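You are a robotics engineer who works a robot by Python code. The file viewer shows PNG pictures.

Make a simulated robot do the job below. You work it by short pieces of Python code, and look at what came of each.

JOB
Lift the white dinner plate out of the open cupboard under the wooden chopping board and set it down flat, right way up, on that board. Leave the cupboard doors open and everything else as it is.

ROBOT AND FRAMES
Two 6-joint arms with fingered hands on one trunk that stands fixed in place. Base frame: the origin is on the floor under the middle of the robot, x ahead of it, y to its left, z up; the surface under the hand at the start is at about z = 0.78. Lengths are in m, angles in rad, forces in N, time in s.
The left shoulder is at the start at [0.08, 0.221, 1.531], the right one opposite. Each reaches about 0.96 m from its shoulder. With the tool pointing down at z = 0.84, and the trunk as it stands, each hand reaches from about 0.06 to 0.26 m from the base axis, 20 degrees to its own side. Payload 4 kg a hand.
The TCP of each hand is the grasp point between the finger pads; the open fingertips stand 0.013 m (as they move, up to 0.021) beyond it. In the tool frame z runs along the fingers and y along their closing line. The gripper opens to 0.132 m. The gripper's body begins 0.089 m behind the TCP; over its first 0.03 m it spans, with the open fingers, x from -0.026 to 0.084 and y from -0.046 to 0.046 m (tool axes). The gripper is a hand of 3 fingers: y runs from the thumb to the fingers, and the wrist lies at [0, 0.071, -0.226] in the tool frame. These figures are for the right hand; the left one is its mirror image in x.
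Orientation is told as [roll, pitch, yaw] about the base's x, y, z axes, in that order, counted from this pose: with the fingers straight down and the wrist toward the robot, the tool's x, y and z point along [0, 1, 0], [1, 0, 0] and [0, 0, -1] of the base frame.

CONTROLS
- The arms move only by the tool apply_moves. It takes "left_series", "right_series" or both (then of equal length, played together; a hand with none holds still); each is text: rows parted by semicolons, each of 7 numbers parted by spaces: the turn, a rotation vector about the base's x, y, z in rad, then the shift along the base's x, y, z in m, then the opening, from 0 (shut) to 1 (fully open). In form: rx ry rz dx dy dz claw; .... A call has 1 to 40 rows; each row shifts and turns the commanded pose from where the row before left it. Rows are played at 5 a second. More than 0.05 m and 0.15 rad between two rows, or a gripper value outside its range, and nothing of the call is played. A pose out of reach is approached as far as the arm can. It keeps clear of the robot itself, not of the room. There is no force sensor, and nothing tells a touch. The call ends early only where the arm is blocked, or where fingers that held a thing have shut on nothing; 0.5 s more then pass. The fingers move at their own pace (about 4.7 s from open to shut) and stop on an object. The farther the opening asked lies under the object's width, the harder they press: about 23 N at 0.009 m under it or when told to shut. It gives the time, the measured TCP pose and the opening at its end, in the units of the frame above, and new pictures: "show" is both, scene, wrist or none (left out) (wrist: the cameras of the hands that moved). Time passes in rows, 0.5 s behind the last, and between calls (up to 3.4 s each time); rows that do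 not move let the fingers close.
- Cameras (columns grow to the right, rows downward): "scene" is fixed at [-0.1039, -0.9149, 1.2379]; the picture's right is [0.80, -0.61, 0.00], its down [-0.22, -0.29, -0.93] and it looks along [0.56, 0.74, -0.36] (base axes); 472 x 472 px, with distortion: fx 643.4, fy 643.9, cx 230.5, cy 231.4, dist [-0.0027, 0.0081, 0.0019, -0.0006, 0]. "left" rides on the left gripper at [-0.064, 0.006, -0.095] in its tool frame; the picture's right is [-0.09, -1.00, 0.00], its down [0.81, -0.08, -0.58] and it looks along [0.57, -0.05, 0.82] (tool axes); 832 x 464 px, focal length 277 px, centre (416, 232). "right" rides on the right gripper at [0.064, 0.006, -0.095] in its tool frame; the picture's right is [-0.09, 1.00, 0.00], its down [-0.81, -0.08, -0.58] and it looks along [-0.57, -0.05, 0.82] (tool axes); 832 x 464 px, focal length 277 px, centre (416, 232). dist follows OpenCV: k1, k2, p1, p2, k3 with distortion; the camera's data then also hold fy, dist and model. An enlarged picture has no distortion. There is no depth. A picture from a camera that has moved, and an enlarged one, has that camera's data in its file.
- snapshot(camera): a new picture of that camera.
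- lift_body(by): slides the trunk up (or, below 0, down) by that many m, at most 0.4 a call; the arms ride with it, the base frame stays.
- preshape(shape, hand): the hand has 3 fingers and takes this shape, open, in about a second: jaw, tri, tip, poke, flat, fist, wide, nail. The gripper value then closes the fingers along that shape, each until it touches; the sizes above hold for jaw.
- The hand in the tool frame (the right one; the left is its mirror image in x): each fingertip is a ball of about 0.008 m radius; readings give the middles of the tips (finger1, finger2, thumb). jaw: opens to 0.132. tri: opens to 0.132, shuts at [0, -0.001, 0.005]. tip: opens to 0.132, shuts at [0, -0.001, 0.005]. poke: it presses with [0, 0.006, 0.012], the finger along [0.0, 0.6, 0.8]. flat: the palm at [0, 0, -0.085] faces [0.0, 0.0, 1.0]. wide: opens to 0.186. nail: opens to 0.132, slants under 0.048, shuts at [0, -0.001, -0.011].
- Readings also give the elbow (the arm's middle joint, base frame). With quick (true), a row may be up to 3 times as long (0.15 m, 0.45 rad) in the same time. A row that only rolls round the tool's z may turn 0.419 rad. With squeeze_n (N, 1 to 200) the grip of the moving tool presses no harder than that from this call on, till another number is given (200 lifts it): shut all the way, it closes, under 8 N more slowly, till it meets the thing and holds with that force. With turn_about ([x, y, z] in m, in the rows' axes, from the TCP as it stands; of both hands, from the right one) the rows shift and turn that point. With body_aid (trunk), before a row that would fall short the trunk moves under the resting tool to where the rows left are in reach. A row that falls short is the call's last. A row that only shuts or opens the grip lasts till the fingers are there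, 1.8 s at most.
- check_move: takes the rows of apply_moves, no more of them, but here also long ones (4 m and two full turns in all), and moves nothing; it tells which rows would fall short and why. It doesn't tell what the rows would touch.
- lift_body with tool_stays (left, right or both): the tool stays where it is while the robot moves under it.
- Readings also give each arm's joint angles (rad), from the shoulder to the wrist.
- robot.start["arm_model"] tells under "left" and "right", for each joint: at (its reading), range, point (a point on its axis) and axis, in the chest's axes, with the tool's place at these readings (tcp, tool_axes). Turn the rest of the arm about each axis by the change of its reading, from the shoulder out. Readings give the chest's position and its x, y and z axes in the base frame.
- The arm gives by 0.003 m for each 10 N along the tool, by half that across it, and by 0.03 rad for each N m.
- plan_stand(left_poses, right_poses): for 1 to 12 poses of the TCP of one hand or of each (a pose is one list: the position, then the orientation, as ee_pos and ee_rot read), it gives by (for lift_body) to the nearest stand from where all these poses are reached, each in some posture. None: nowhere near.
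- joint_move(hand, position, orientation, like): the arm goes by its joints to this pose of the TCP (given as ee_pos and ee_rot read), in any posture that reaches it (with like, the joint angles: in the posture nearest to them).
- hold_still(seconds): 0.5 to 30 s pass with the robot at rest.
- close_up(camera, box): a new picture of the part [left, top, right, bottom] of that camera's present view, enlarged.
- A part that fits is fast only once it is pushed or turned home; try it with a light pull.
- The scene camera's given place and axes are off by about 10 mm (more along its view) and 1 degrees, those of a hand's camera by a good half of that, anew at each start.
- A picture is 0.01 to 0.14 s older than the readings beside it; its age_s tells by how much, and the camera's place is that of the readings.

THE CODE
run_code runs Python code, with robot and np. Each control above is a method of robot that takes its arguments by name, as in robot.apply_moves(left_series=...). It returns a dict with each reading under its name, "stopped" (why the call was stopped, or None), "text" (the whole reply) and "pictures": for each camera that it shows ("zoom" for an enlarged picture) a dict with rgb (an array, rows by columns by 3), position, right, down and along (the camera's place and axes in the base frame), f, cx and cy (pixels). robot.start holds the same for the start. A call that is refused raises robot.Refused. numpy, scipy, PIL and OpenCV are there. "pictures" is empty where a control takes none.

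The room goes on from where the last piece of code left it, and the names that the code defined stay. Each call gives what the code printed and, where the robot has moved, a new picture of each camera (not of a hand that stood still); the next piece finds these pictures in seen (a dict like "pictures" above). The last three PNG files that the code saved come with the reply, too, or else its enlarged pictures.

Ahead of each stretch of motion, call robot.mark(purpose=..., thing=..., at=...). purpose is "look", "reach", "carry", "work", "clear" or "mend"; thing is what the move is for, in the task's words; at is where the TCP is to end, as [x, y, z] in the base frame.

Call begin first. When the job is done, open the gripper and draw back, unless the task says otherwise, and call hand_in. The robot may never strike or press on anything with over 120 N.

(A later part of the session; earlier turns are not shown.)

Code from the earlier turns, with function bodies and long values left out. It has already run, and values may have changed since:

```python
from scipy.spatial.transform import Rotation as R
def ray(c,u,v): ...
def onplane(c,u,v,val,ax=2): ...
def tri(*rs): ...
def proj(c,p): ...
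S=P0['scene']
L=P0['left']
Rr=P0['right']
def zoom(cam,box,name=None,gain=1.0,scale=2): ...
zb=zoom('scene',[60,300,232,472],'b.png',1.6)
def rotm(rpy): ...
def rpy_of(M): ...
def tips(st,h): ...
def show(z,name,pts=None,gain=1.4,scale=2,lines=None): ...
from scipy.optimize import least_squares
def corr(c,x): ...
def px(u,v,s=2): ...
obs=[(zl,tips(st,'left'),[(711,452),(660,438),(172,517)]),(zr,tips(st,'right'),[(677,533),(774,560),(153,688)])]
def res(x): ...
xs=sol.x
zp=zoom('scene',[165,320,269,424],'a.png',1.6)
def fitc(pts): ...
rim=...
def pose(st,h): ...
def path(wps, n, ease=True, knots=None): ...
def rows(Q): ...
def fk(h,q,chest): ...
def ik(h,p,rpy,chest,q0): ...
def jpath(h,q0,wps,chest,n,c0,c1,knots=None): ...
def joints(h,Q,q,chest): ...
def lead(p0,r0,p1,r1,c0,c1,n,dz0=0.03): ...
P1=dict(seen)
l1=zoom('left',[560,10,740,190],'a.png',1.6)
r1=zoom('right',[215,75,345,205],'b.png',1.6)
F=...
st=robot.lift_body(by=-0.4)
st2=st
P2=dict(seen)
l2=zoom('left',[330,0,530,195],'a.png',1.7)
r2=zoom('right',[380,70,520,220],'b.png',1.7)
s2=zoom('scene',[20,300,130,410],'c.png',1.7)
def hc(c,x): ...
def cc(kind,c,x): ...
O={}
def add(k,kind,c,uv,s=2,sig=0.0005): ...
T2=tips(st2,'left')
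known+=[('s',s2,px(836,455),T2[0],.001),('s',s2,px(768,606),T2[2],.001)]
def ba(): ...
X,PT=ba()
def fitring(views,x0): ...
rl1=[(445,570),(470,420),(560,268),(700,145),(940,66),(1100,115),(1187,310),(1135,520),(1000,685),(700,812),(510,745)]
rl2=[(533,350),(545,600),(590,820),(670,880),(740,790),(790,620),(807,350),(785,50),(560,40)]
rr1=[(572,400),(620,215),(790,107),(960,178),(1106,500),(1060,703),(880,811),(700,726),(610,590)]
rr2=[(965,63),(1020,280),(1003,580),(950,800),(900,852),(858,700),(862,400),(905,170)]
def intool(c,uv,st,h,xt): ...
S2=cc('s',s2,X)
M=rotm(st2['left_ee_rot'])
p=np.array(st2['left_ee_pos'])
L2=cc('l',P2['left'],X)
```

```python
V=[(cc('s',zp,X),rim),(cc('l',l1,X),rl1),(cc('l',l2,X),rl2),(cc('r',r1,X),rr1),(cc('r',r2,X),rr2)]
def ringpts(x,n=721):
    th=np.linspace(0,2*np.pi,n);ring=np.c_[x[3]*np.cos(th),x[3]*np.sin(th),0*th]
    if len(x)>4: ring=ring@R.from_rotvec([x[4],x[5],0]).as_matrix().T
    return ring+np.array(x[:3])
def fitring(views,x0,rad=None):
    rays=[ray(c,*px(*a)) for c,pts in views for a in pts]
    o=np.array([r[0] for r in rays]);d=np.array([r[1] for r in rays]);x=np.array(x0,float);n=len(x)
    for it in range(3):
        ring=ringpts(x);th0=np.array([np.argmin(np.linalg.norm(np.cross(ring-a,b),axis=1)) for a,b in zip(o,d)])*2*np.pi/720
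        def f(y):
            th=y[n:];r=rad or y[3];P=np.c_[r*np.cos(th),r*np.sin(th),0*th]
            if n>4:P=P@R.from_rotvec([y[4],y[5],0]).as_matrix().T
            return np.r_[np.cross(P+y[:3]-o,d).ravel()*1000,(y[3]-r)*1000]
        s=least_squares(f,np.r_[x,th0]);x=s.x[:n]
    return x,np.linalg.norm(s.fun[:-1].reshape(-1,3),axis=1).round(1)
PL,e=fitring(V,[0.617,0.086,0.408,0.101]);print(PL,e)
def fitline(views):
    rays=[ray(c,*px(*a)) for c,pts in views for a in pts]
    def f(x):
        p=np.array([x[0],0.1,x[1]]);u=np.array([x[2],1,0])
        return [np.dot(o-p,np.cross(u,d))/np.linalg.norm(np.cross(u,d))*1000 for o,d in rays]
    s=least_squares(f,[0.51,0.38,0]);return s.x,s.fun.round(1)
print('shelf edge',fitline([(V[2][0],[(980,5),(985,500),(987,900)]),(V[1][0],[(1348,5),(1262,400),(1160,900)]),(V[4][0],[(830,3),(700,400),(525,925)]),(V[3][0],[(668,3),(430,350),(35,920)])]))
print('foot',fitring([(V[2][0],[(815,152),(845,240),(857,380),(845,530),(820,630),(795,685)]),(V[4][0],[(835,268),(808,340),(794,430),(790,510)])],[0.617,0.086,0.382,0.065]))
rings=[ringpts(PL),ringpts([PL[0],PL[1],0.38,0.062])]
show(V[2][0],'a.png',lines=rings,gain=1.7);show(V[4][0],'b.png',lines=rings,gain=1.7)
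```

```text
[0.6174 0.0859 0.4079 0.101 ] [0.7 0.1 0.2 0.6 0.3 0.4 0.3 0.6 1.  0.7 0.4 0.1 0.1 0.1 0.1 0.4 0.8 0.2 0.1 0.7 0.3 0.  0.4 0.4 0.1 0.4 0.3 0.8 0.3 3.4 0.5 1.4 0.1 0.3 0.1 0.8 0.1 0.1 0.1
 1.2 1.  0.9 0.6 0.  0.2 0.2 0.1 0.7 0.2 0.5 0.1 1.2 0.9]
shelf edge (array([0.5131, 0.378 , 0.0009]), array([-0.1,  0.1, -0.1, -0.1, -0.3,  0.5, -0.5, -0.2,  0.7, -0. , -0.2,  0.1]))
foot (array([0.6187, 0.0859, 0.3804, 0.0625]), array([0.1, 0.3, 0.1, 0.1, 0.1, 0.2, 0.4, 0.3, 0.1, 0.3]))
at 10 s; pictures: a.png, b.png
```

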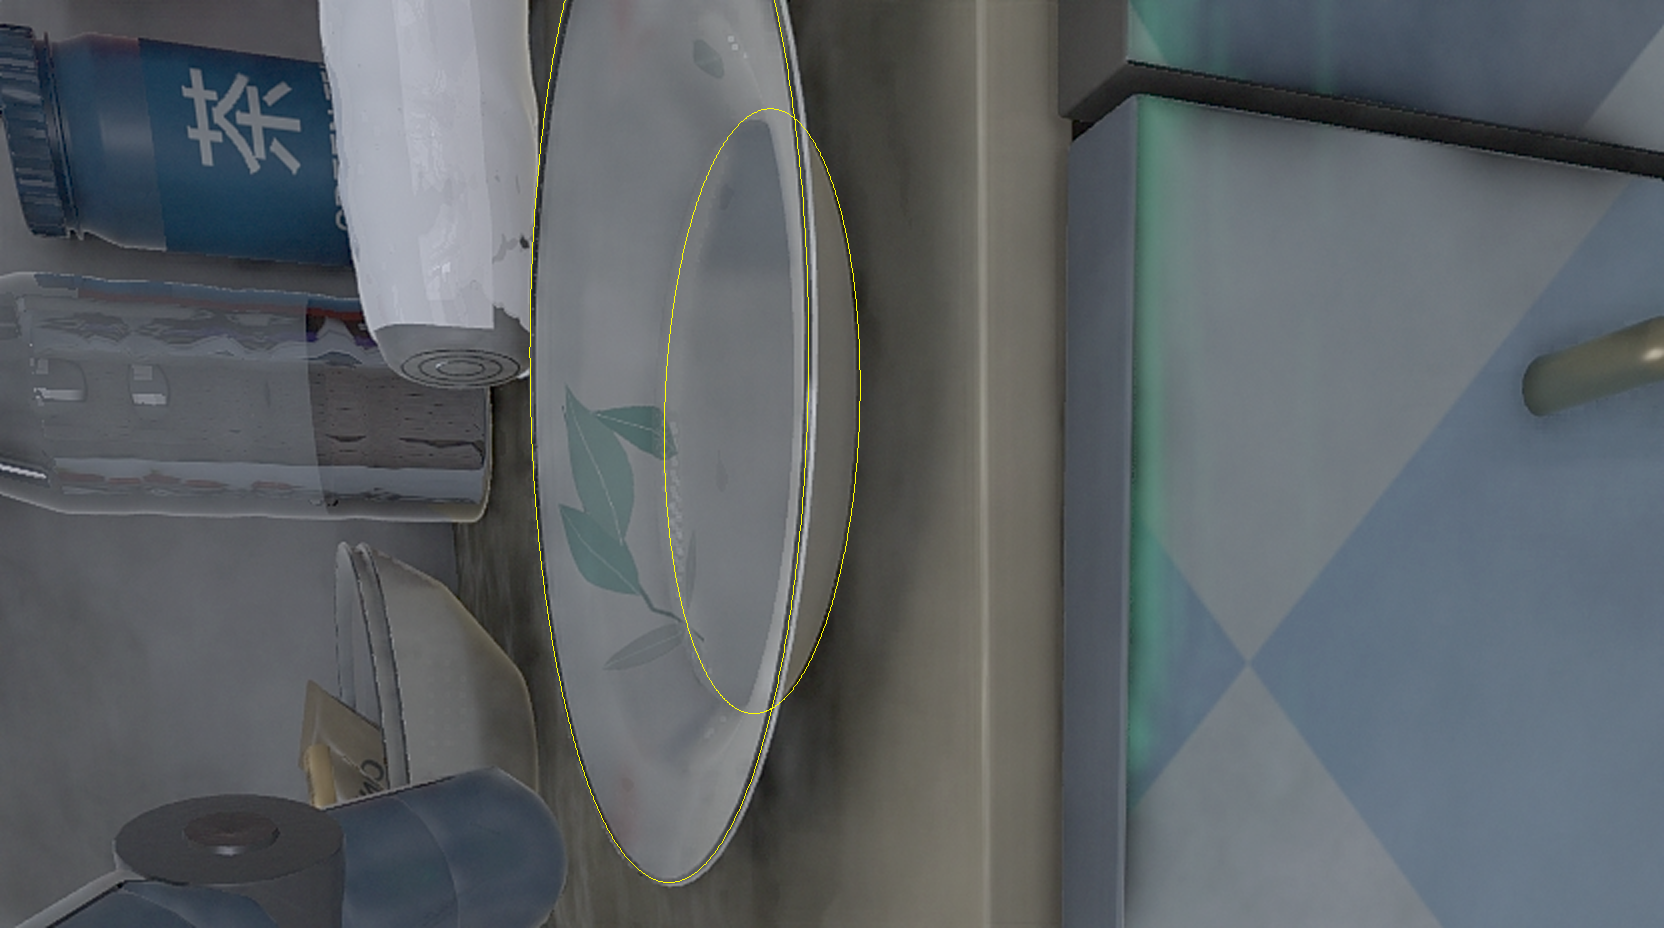

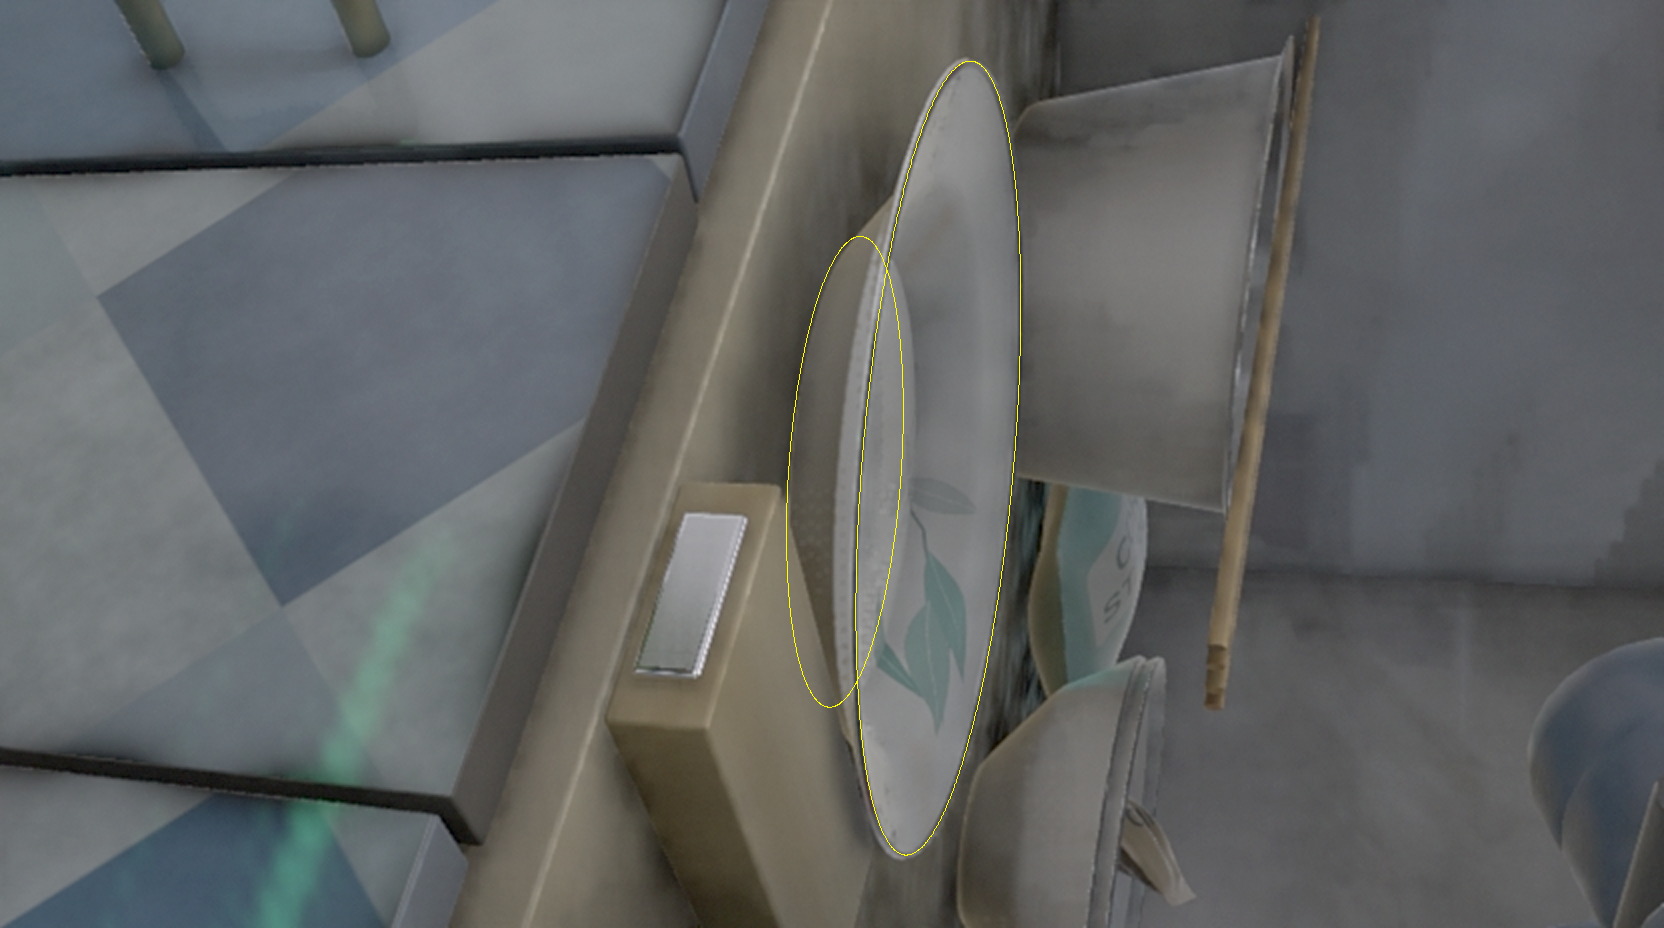

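```python
yaw=-0.39;u=np.array([np.cos(yaw),np.sin(yaw),0]);Cp=np.array([0.6174,0.0859,0])
def tcp_for_thumb(r,z,pitch,w): return Cp-r*u+[0,0,z]-rotm([0,pitch,yaw])@[0,-(0.009+w/2),0.004]
p,r=pose(st,'left')
pre=tcp_for_thumb(0.120,0.393,-1.0,0.0264);print(pre)
Q=path([(p,r,0.28),(pre,[0,-1.0,yaw],0.2)],10)
Q[:,6]=np.interp(np.arange(11),[0,2],[0.28,0.2])
ck=robot.check_move(left_series=rows(Q))['text'];print(ck)
assert 'every row' in ck
robot.mark(purpose='reach',thing='white dinner plate',at=[float(v) for v in tcp_for_thumb(0.084,0.390,-1.0,0.0264)])
st=robot.apply_moves(left_series=rows(Q));print(st['text']);print(tips(st,'left'))
l3=zoom('left',[260,60,580,300]);r3=zoom('right',[385,20,535,150])
show(cc('l',l3,X),'a.png',tips(st,'left'),lines=rings,gain=1.7);show(cc('r',r3,X),'b.png',tips(st,'left'),lines=rings,gain=1.7)
```

```text
[0.5144 0.1282 0.4138]
every row is in reach
left fingertips at the last pose, as now bent (base frame): [[0.526, 0.111, 0.434], [0.536, 0.133, 0.434], [0.503, 0.134, 0.389]]
clock: 12.7
left_ee_pos: [0.5147, 0.1305, 0.4135]
left_ee_rot: [0.007, -1.002, -0.395]
left_gripper_width: 0.0266
left_shape: jaw
left_fingertips: [[-0.0121, 0.0212, 0.0047], [0.0117, 0.0209, 0.0047], [-0.0001, -0.0219, 0.0039]]
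left_joint angles: [-0.115, -0.127, 0.0, 1.33, 0.099, -0.911, -0.326]
left_elbow: [0.071, 0.2196, 0.7548]
right_ee_pos: [0.3585, -0.1894, 0.4637]
right_ee_rot: [0.006, -1.202, 1.041]
right_gripper_width: 0.132
right_shape: jaw
right_fingertips: [[0.0117, 0.0731, 0.0058], [-0.0121, 0.0739, 0.0055], [0.0006, -0.0755, 0.0044]]
right_joint angles: [0.606, -0.321, 0.0, 1.543, 0.52, -1.307, -1.813]
right_elbow: [0.011, -0.1755, 0.7643]
left joints allow a turn about the tool's z of: [2.443, -3.142]
trunk travel left (down, up): [-0.383, 0.457]
chest position: [0.0012, -0.0001, 1.1307]
chest axes: [[1.0, 0.0, -0.0011], [0.0, 1.0, 0.0001], [0.0011, -0.0001, 1.0]]
[[0.5243 0.1134 0.4288]
 [0.5332 0.1355 0.4286]
 [0.5068 0.1337 0.3929]]
at 13 s; pictures: scene, left, a.png, b.png
```

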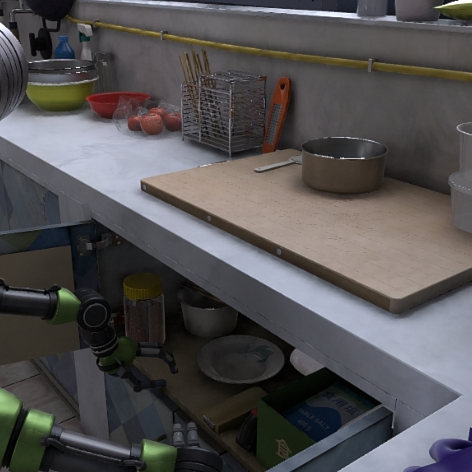

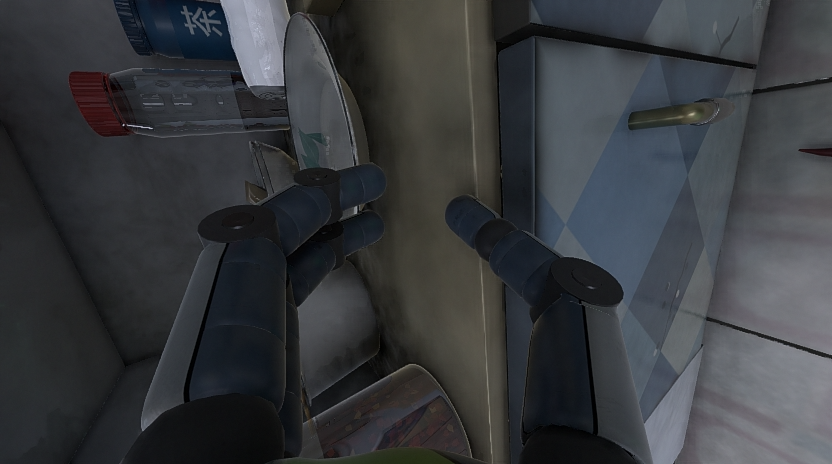

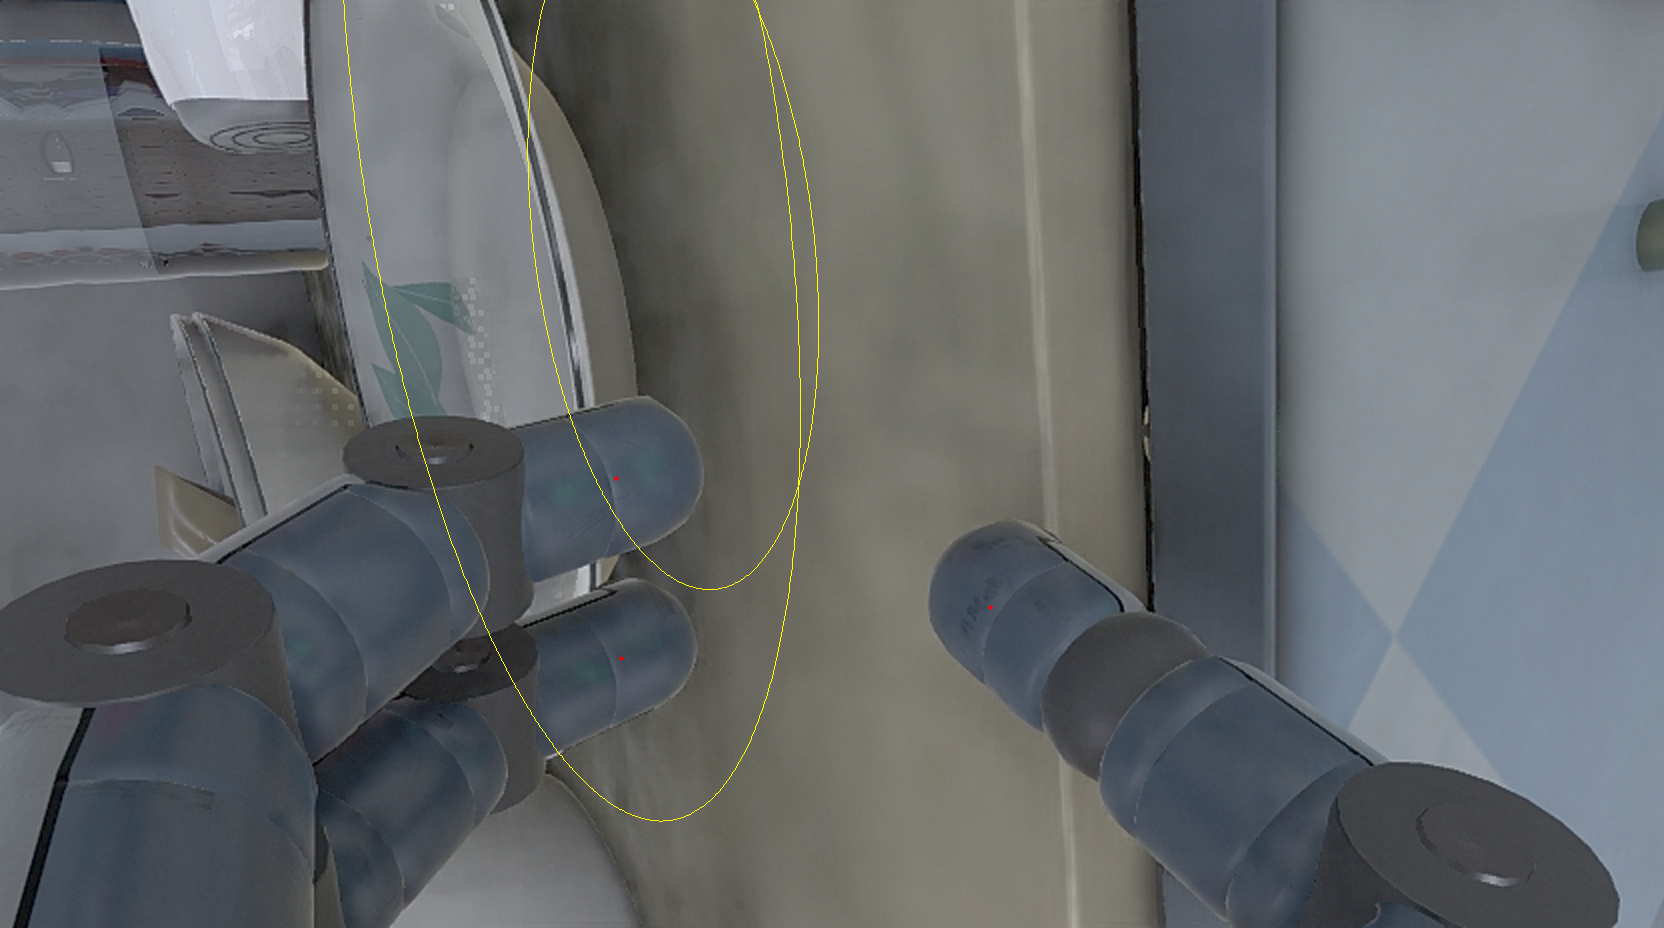

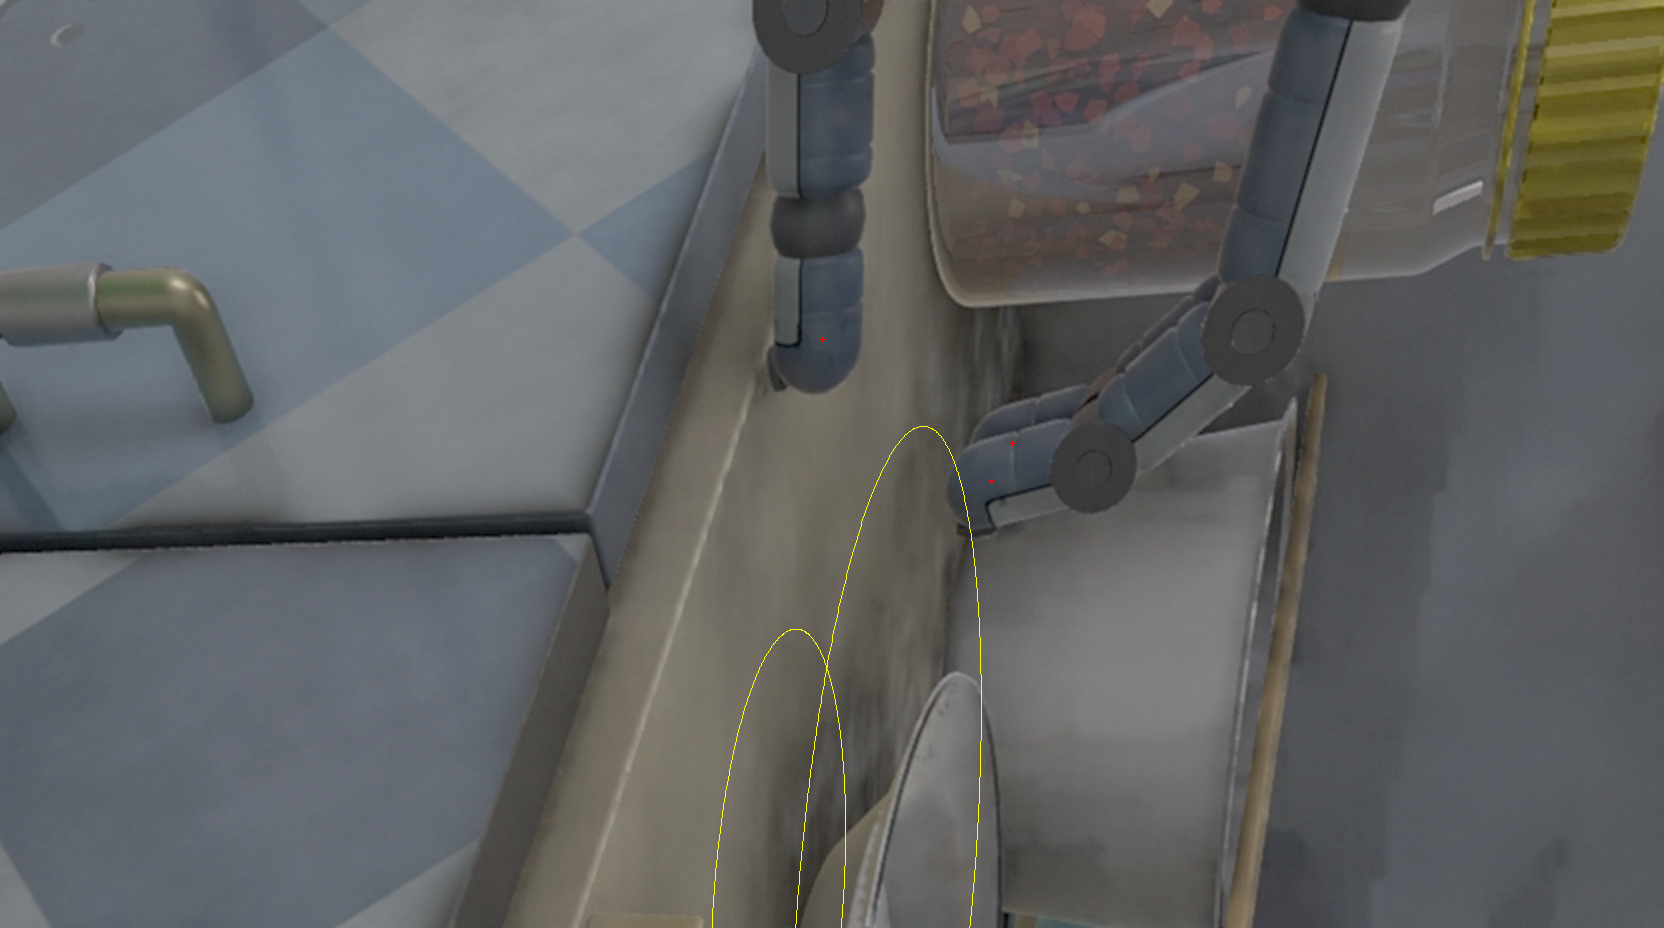

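```python
st3=st;P3=dict(seen)
print(Q[:,:3])
s3=zoom('scene',[185,305,305,425],'a.png',1.7)
l3=zoom('left',[240,0,440,260],'b.png',1.7);r3=zoom('right',[400,90,540,240],'c.png',1.7)
```

```text
[[0.4134 0.1834 0.4616]
 [0.4182 0.1808 0.4593]
 [0.4262 0.1764 0.4555]
 [0.4371 0.1705 0.4504]
 [0.4499 0.1634 0.4443]
 [0.4639 0.1558 0.4377]
 [0.4778 0.1482 0.4311]
 [0.4907 0.1412 0.425 ]
 [0.5016 0.1352 0.4199]
 [0.5096 0.1308 0.4161]
 [0.5144 0.1282 0.4138]]
at 13 s; pictures: a.png, b.png, c.png
```

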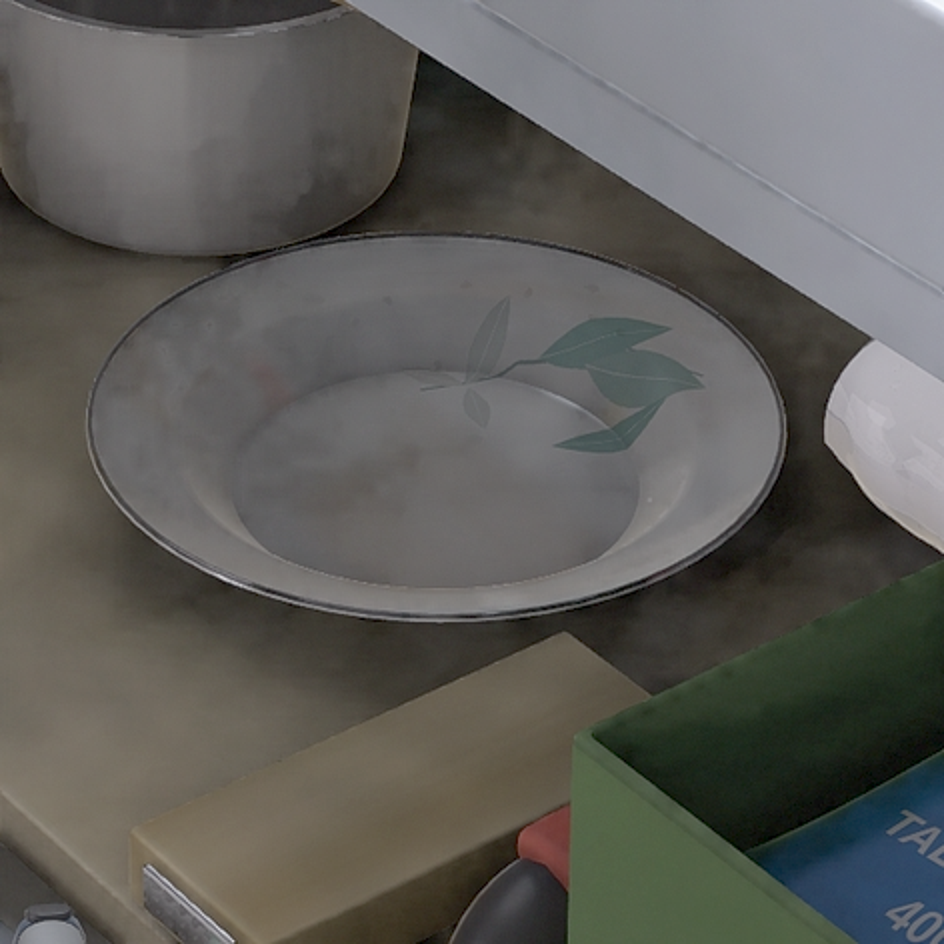

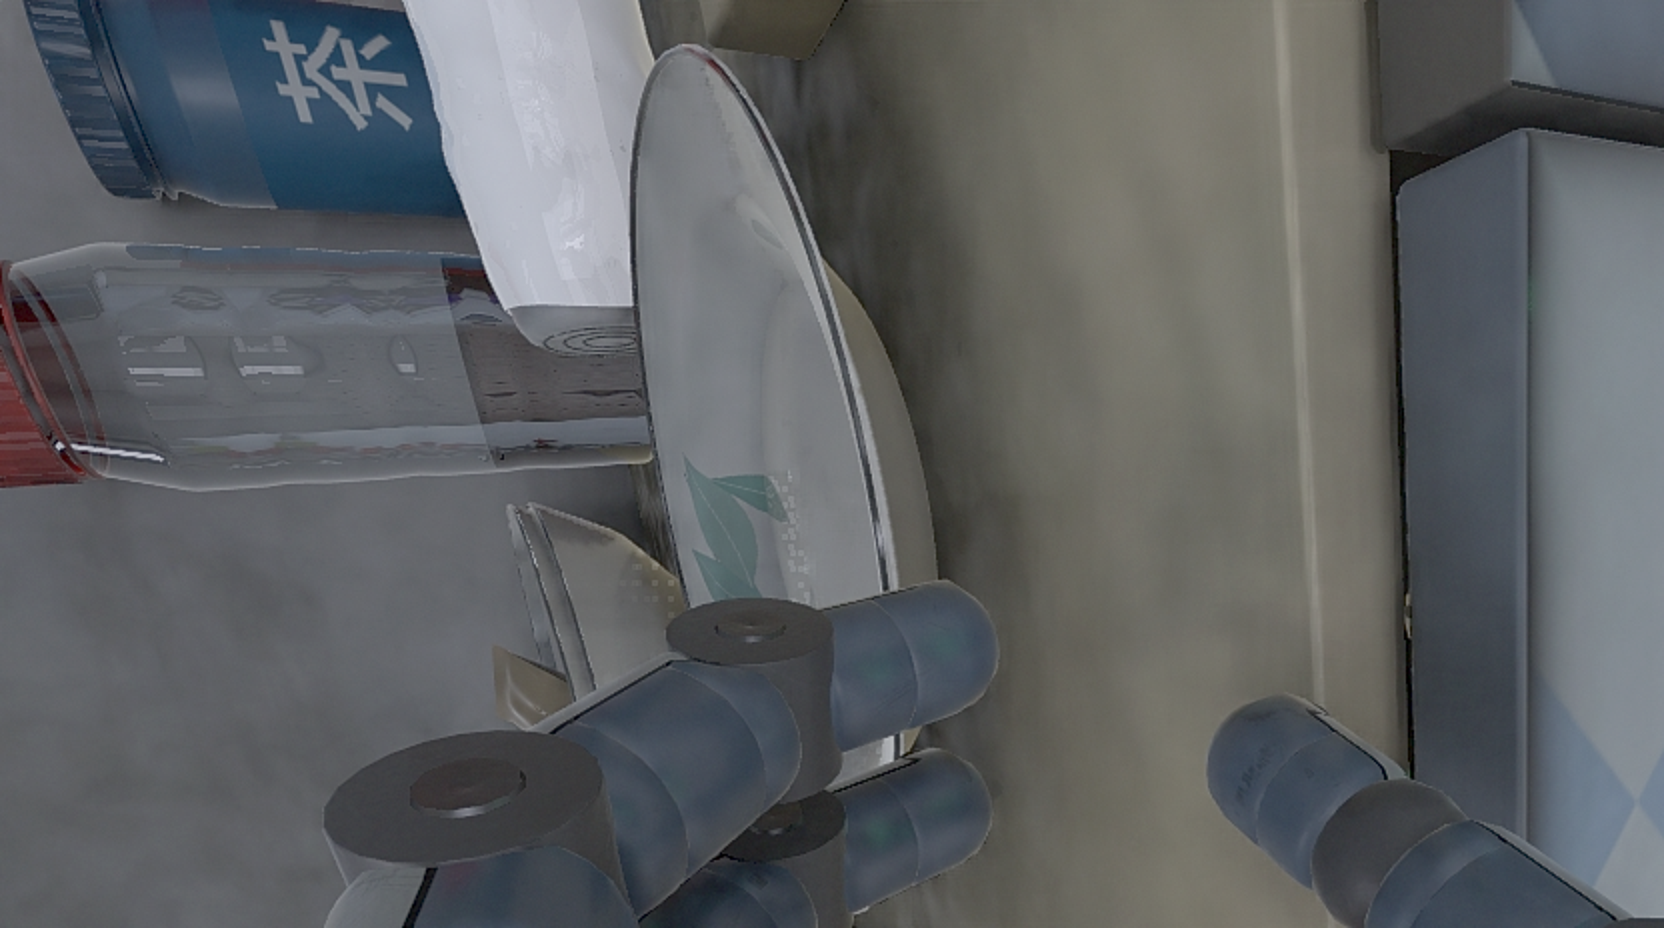

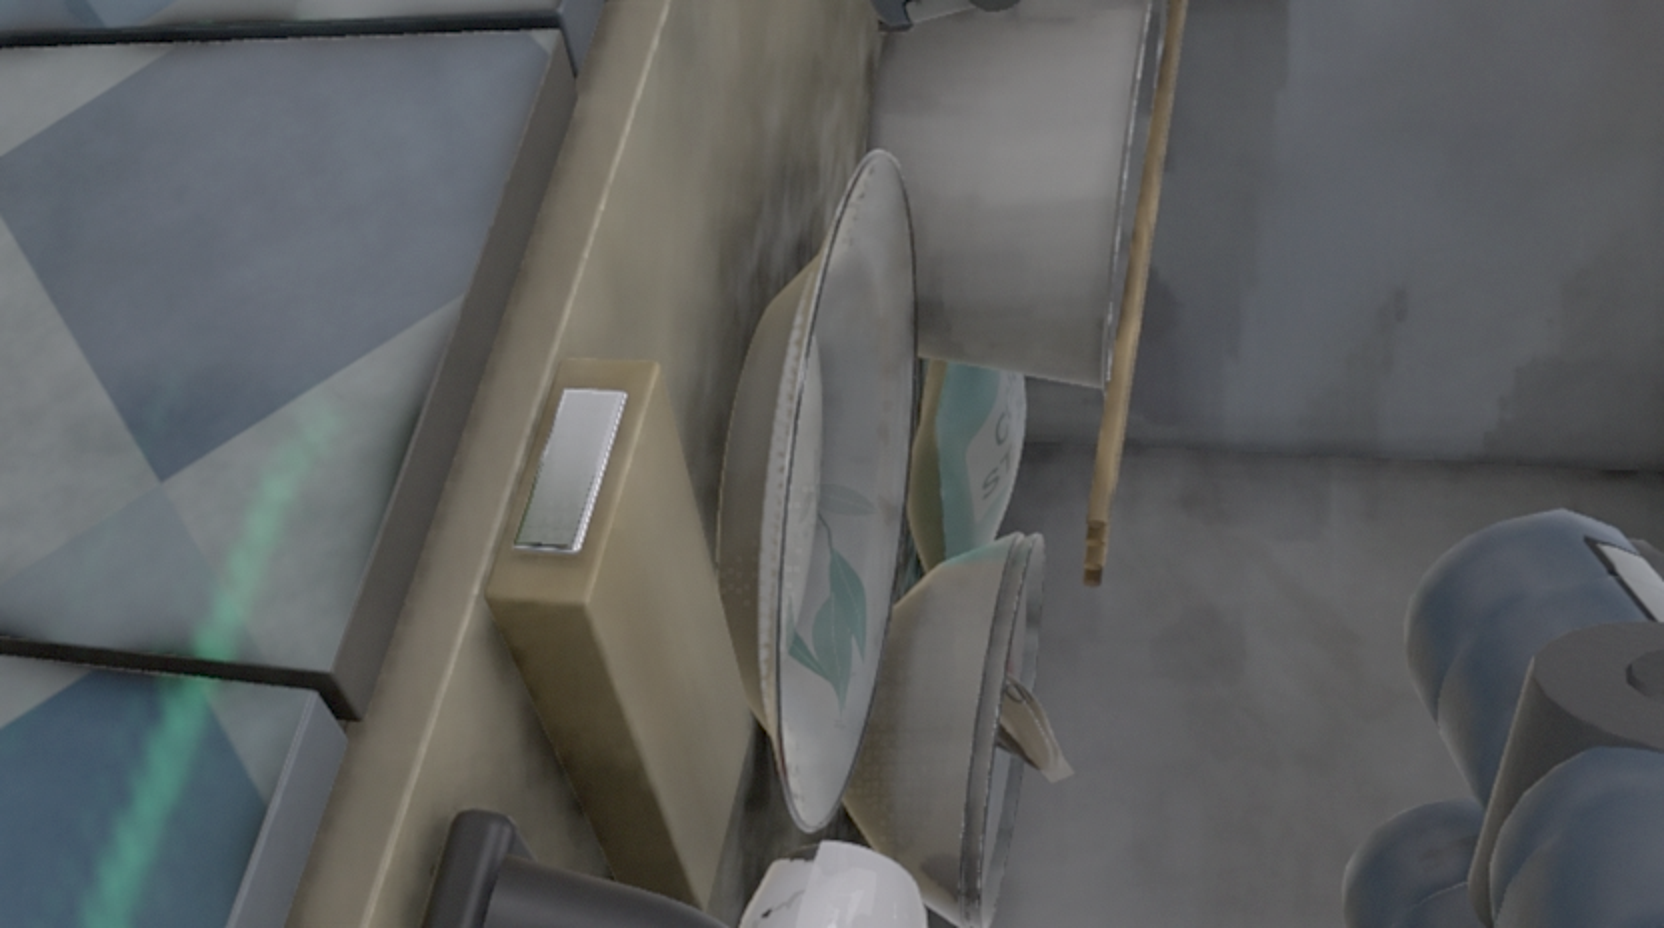

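```python
add('dc','l',l3,(1527,130));add('mc','l',l3,(1511,81));add('dia','l',l3,(1637,800))
X,PT=ba()
V3=[(cc('s',s3,X),[(88,425),(120,337),(230,263),(410,232),(620,262),(750,345),(786,430),(730,530),(600,595),(440,616),(260,594),(125,512)]),
(cc('l',l3,X),[(685,48),(634,180),(648,400),(685,590),(760,118),(830,305),(885,570)]),
(cc('r',r3,X),[(882,153),(917,330),(900,560),(850,770),(812,826),(779,700),(795,420),(830,245)])]
PL3,e=fitring(V3,[0.69,0.086,0.408,0.101]);print(PL3,e)
print('shelf edge',fitline([(cc('l',l2,X),[(980,5),(985,500),(987,900)]),(cc('l',l1,X),[(1348,5),(1262,400),(1160,900)]),(cc('r',r2,X),[(830,3),(700,400),(525,925)]),(cc('l',l3,X),[(1281,5),(1300,400),(1318,690)])]))
print('tub',onplane(V3[0][0],*px(190,255),.379),onplane(V3[0][0],*px(400,175),.379),'roll',onplane(V3[0][0],*px(825,440),.40))
ch=np.array(st['chest position'])
for yw in (-0.39,-0.27):
  for pt in (-1.0,-0.95):
    q,e=ik('left',np.array([0.615,0.11,0.41]),[0,pt,yw],ch,st['left_joint angles']);print(q,e,fk('left',q,ch)[2][[3,5]].ravel())
  for w in ([0.612,0.11,0.425,0,-1.2,yw],[0.61,0.11,0.44,0,-1.4,yw],[0.60,0.11,0.46,0,-1.57,yw],[0.58,0.11,0.48,0,-1.75,yw]):
    q,e=ik('left',np.array(w[:3]),w[3:],ch,q);print('  ',q,round(e,4),fk('left',q,ch)[2][[3,5]].ravel())
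s4=zoom('scene',[90,320,190,420],'a.png',1.7)
r4=zoom('right',[385,0,515,80],'b.png',1.7)
```

```text
rms 0.5942018733863031 2.678160490808934
[[-0.0126  0.0053  0.0041  0.0133  0.0133 -0.0129]
 [-0.0028  0.0019  0.0005  0.0008  0.0027 -0.0055]
 [ 0.0007  0.0045 -0.0024 -0.0004 -0.0032 -0.0092]]
[0.6908 0.0937 0.4071 0.1017] [0.6 0.3 1.  0.  0.3 0.  0.6 0.4 0.6 0.7 0.8 0.2 0.7 0.9 1.2 1.1 1.5 0.6 0.  1.3 1.1 1.4 0.  0.6 0.5 0.4 0.6]
shelf edge (array([0.5124, 0.3782, 0.0038]), array([-0.2, -0. , -0.2, -0.2, -0.5,  0.3, -0.4, -0.3,  0.5,  0.6,  0.2,  0.3]))
tub [0.7108 0.2463 0.379 ] [0.7949 0.2461 0.379 ] roll [0.7802 0.0228 0.4   ]
[-0.1319  0.1915  0.      0.9444  0.1015 -0.8459 -0.3142] 3.5685193669865574e-11 [0.183  0.2064 0.77   0.4747 0.1677 0.5914]
[-0.1376  0.2072  0.      0.9477  0.0787 -0.912  -0.2928] 7.078912704685353e-11 [0.1885 0.205  0.7717 0.4833 0.1642 0.5988]
   [-0.1101  0.1163  0.      0.9797  0.2297 -0.6231 -0.4343] 0.0 [0.156  0.2118 0.7628 0.4412 0.1803 0.5727]
   [-0.0899  0.0883  0.      0.9269  0.5329 -0.3848 -0.7321] 0.0 [0.1459 0.2144 0.7607 0.4154 0.19   0.548 ]
   [-0.0786  0.0561  0.      0.9021  1.1415 -0.2608 -1.3324] 0.0 [0.1341 0.2161 0.7586 0.3913 0.1958 0.5309]
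   [-0.0744  0.0315  0.      0.8454  2.0697 -0.3117 -2.2511] 0.0 [0.1249 0.217  0.7573 0.363  0.1993 0.5093]
[-0.1765  0.1808  0.      0.959   0.0372 -0.8394 -0.1139] 2.9537909678345886e-11 [0.1785 0.2023 0.7688 0.4688 0.1505 0.5914]
[-0.1787  0.1973  0.      0.9614  0.0288 -0.9078 -0.106 ] 7.406314466414005e-11 [0.1843 0.2011 0.7706 0.4777 0.148  0.5988]
   [-0.1695  0.103   0.      0.9966  0.0852 -0.6014 -0.1583] 0.0 [0.1506 0.2079 0.7618 0.434  0.1593 0.5727]
   [-0.1629  0.0723  0.      0.947   0.2161 -0.3272 -0.2867] 0.0 [0.1394 0.2102 0.7596 0.4073 0.1661 0.548 ]
   [-0.1628  0.0388  0.      0.9233  0.7239 -0.1237 -0.789 ] 0.0 [0.1271 0.2122 0.7576 0.3826 0.1702 0.5309]
   [-0.171   0.0136  0.      0.8669 -0.4717  0.1897  0.4153] 0.0 [0.1178 0.2134 0.7564 0.3538 0.1726 0.5093]
at 13 s; pictures: a.png, b.png
```

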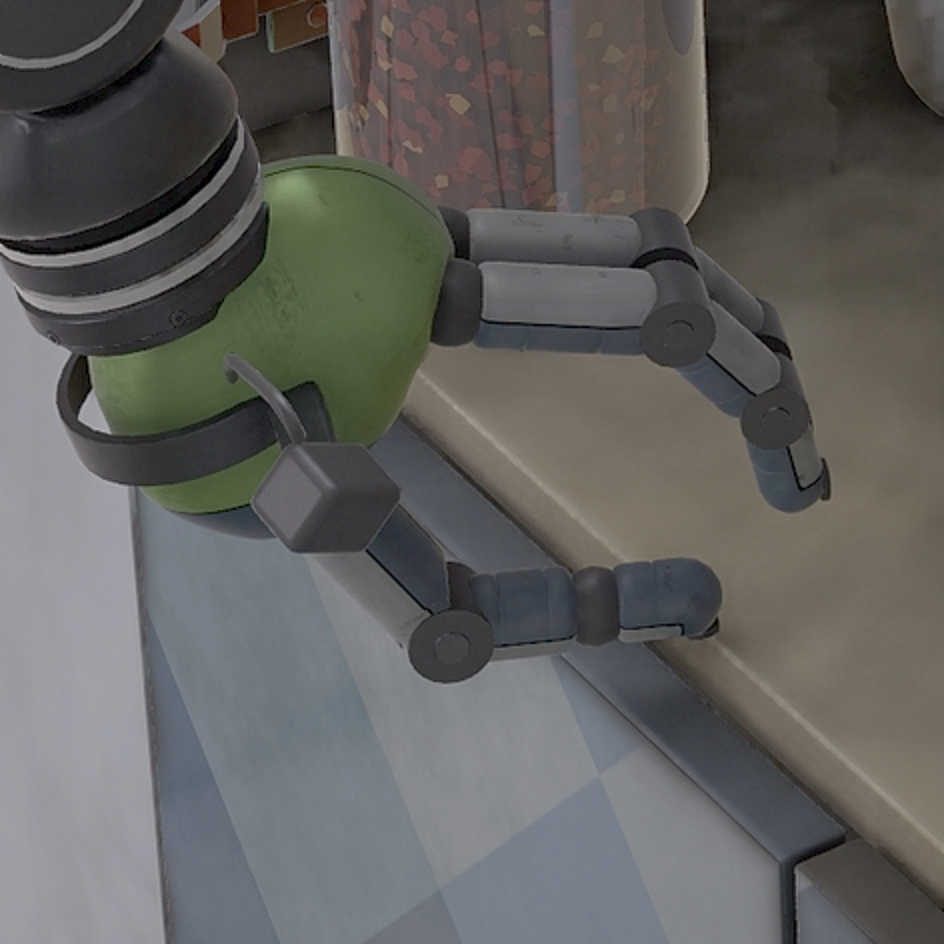

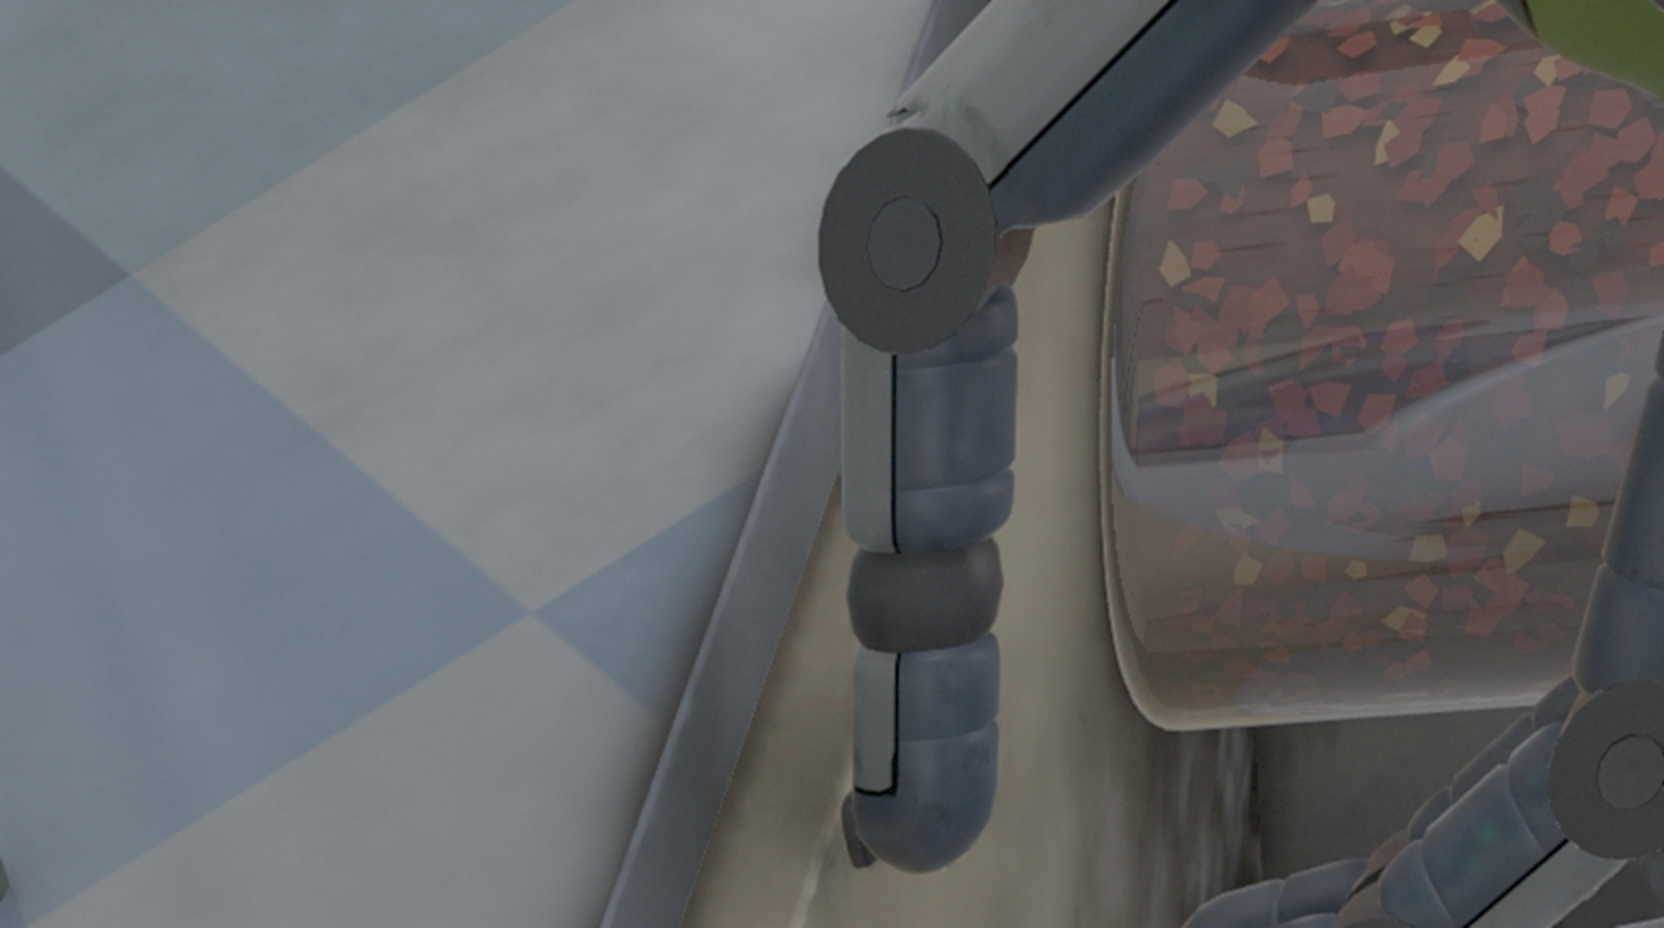

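```python
pip=tri(ray(cc('s',s4,X),*px(450,647)),ray(cc('r',r4,X),*px(904,243)),ray(cc('l',P3['left'],X),588,280))
tip=tri(ray(cc('s',s4,X),*px(688,593)),ray(cc('r',r4,X),*px(926,792)))
M=rotm(st['left_ee_rot']);p,r=pose(st,'left');print('pip',pip,M.T@(pip[0]-p),'tip',tip,tips(st,'left')[2])
Cp=np.array([PL3[0],PL3[1],0])
cmd=Q[-1].copy()
pre=tcp_for_thumb(0.118,0.393,-0.96,0.0264)+[0,-0.001,0];print(pre)
Q=path([(cmd[:3],cmd[3:6],0.2),(pre,[0,-0.96,yaw],0.2)],8)
ck=robot.check_move(left_series=rows(Q))['text'];assert 'every row' in ck,ck
assert pip[0][2]>0.3925
robot.mark(purpose='reach',thing='white dinner plate',at=[float(v) for v in tcp_for_thumb(0.084,0.390,-0.96,0.0264)])
st=robot.apply_moves(left_series=rows(Q));cmd=Q[-1].copy()
def brief(st): print({k:st[k] for k in('stopped','clock','left_ee_pos','left_ee_rot','left_gripper_width','left_fingertips','left_joint angles')});print(tips(st,'left'))
brief(st)
rings=[ringpts(PL3),ringpts([PL3[0],PL3[1],0.38,0.062])]
l5=zoom('left',[260,60,580,300]);r5=zoom('right',[415,50,535,140])
show(cc('l',l5,X),'a.png',tips(st,'left'),lines=rings,gain=1.7);show(cc('r',r5,X),'b.png',tips(st,'left'),lines=rings,gain=1.7)
```

```text
pip (array([0.4517, 0.1448, 0.3945]), [np.float64(0.0005638920669765319), np.float64(0.0008472439660508879), np.float64(0.000484825381083408)]) [-0.0107 -0.0503 -0.0435] tip (array([0.508 , 0.1341, 0.3919]), [np.float64(0.0001432179708999827), np.float64(0.00014321797090011078)]) [0.5068 0.1337 0.3929]
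[0.5904 0.1339 0.4135]
{'stopped': None, 'clock': 14.8, 'left_ee_pos': [0.5898, 0.1355, 0.4138], 'left_ee_rot': [0.01, -0.961, -0.399], 'left_gripper_width': 0.0266, 'left_fingertips': [[-0.0121, 0.0212, 0.0047], [0.0117, 0.0209, 0.0047], [-0.0001, -0.0219, 0.0039]], 'left_joint angles': [-0.084, 0.093, 0.0, 1.105, 0.093, -0.946, -0.354]}
[[0.5999 0.1181 0.4284]
 [0.6089 0.1402 0.4283]
 [0.5812 0.1391 0.3936]]
at 15 s; pictures: scene, left, a.png, b.png
```

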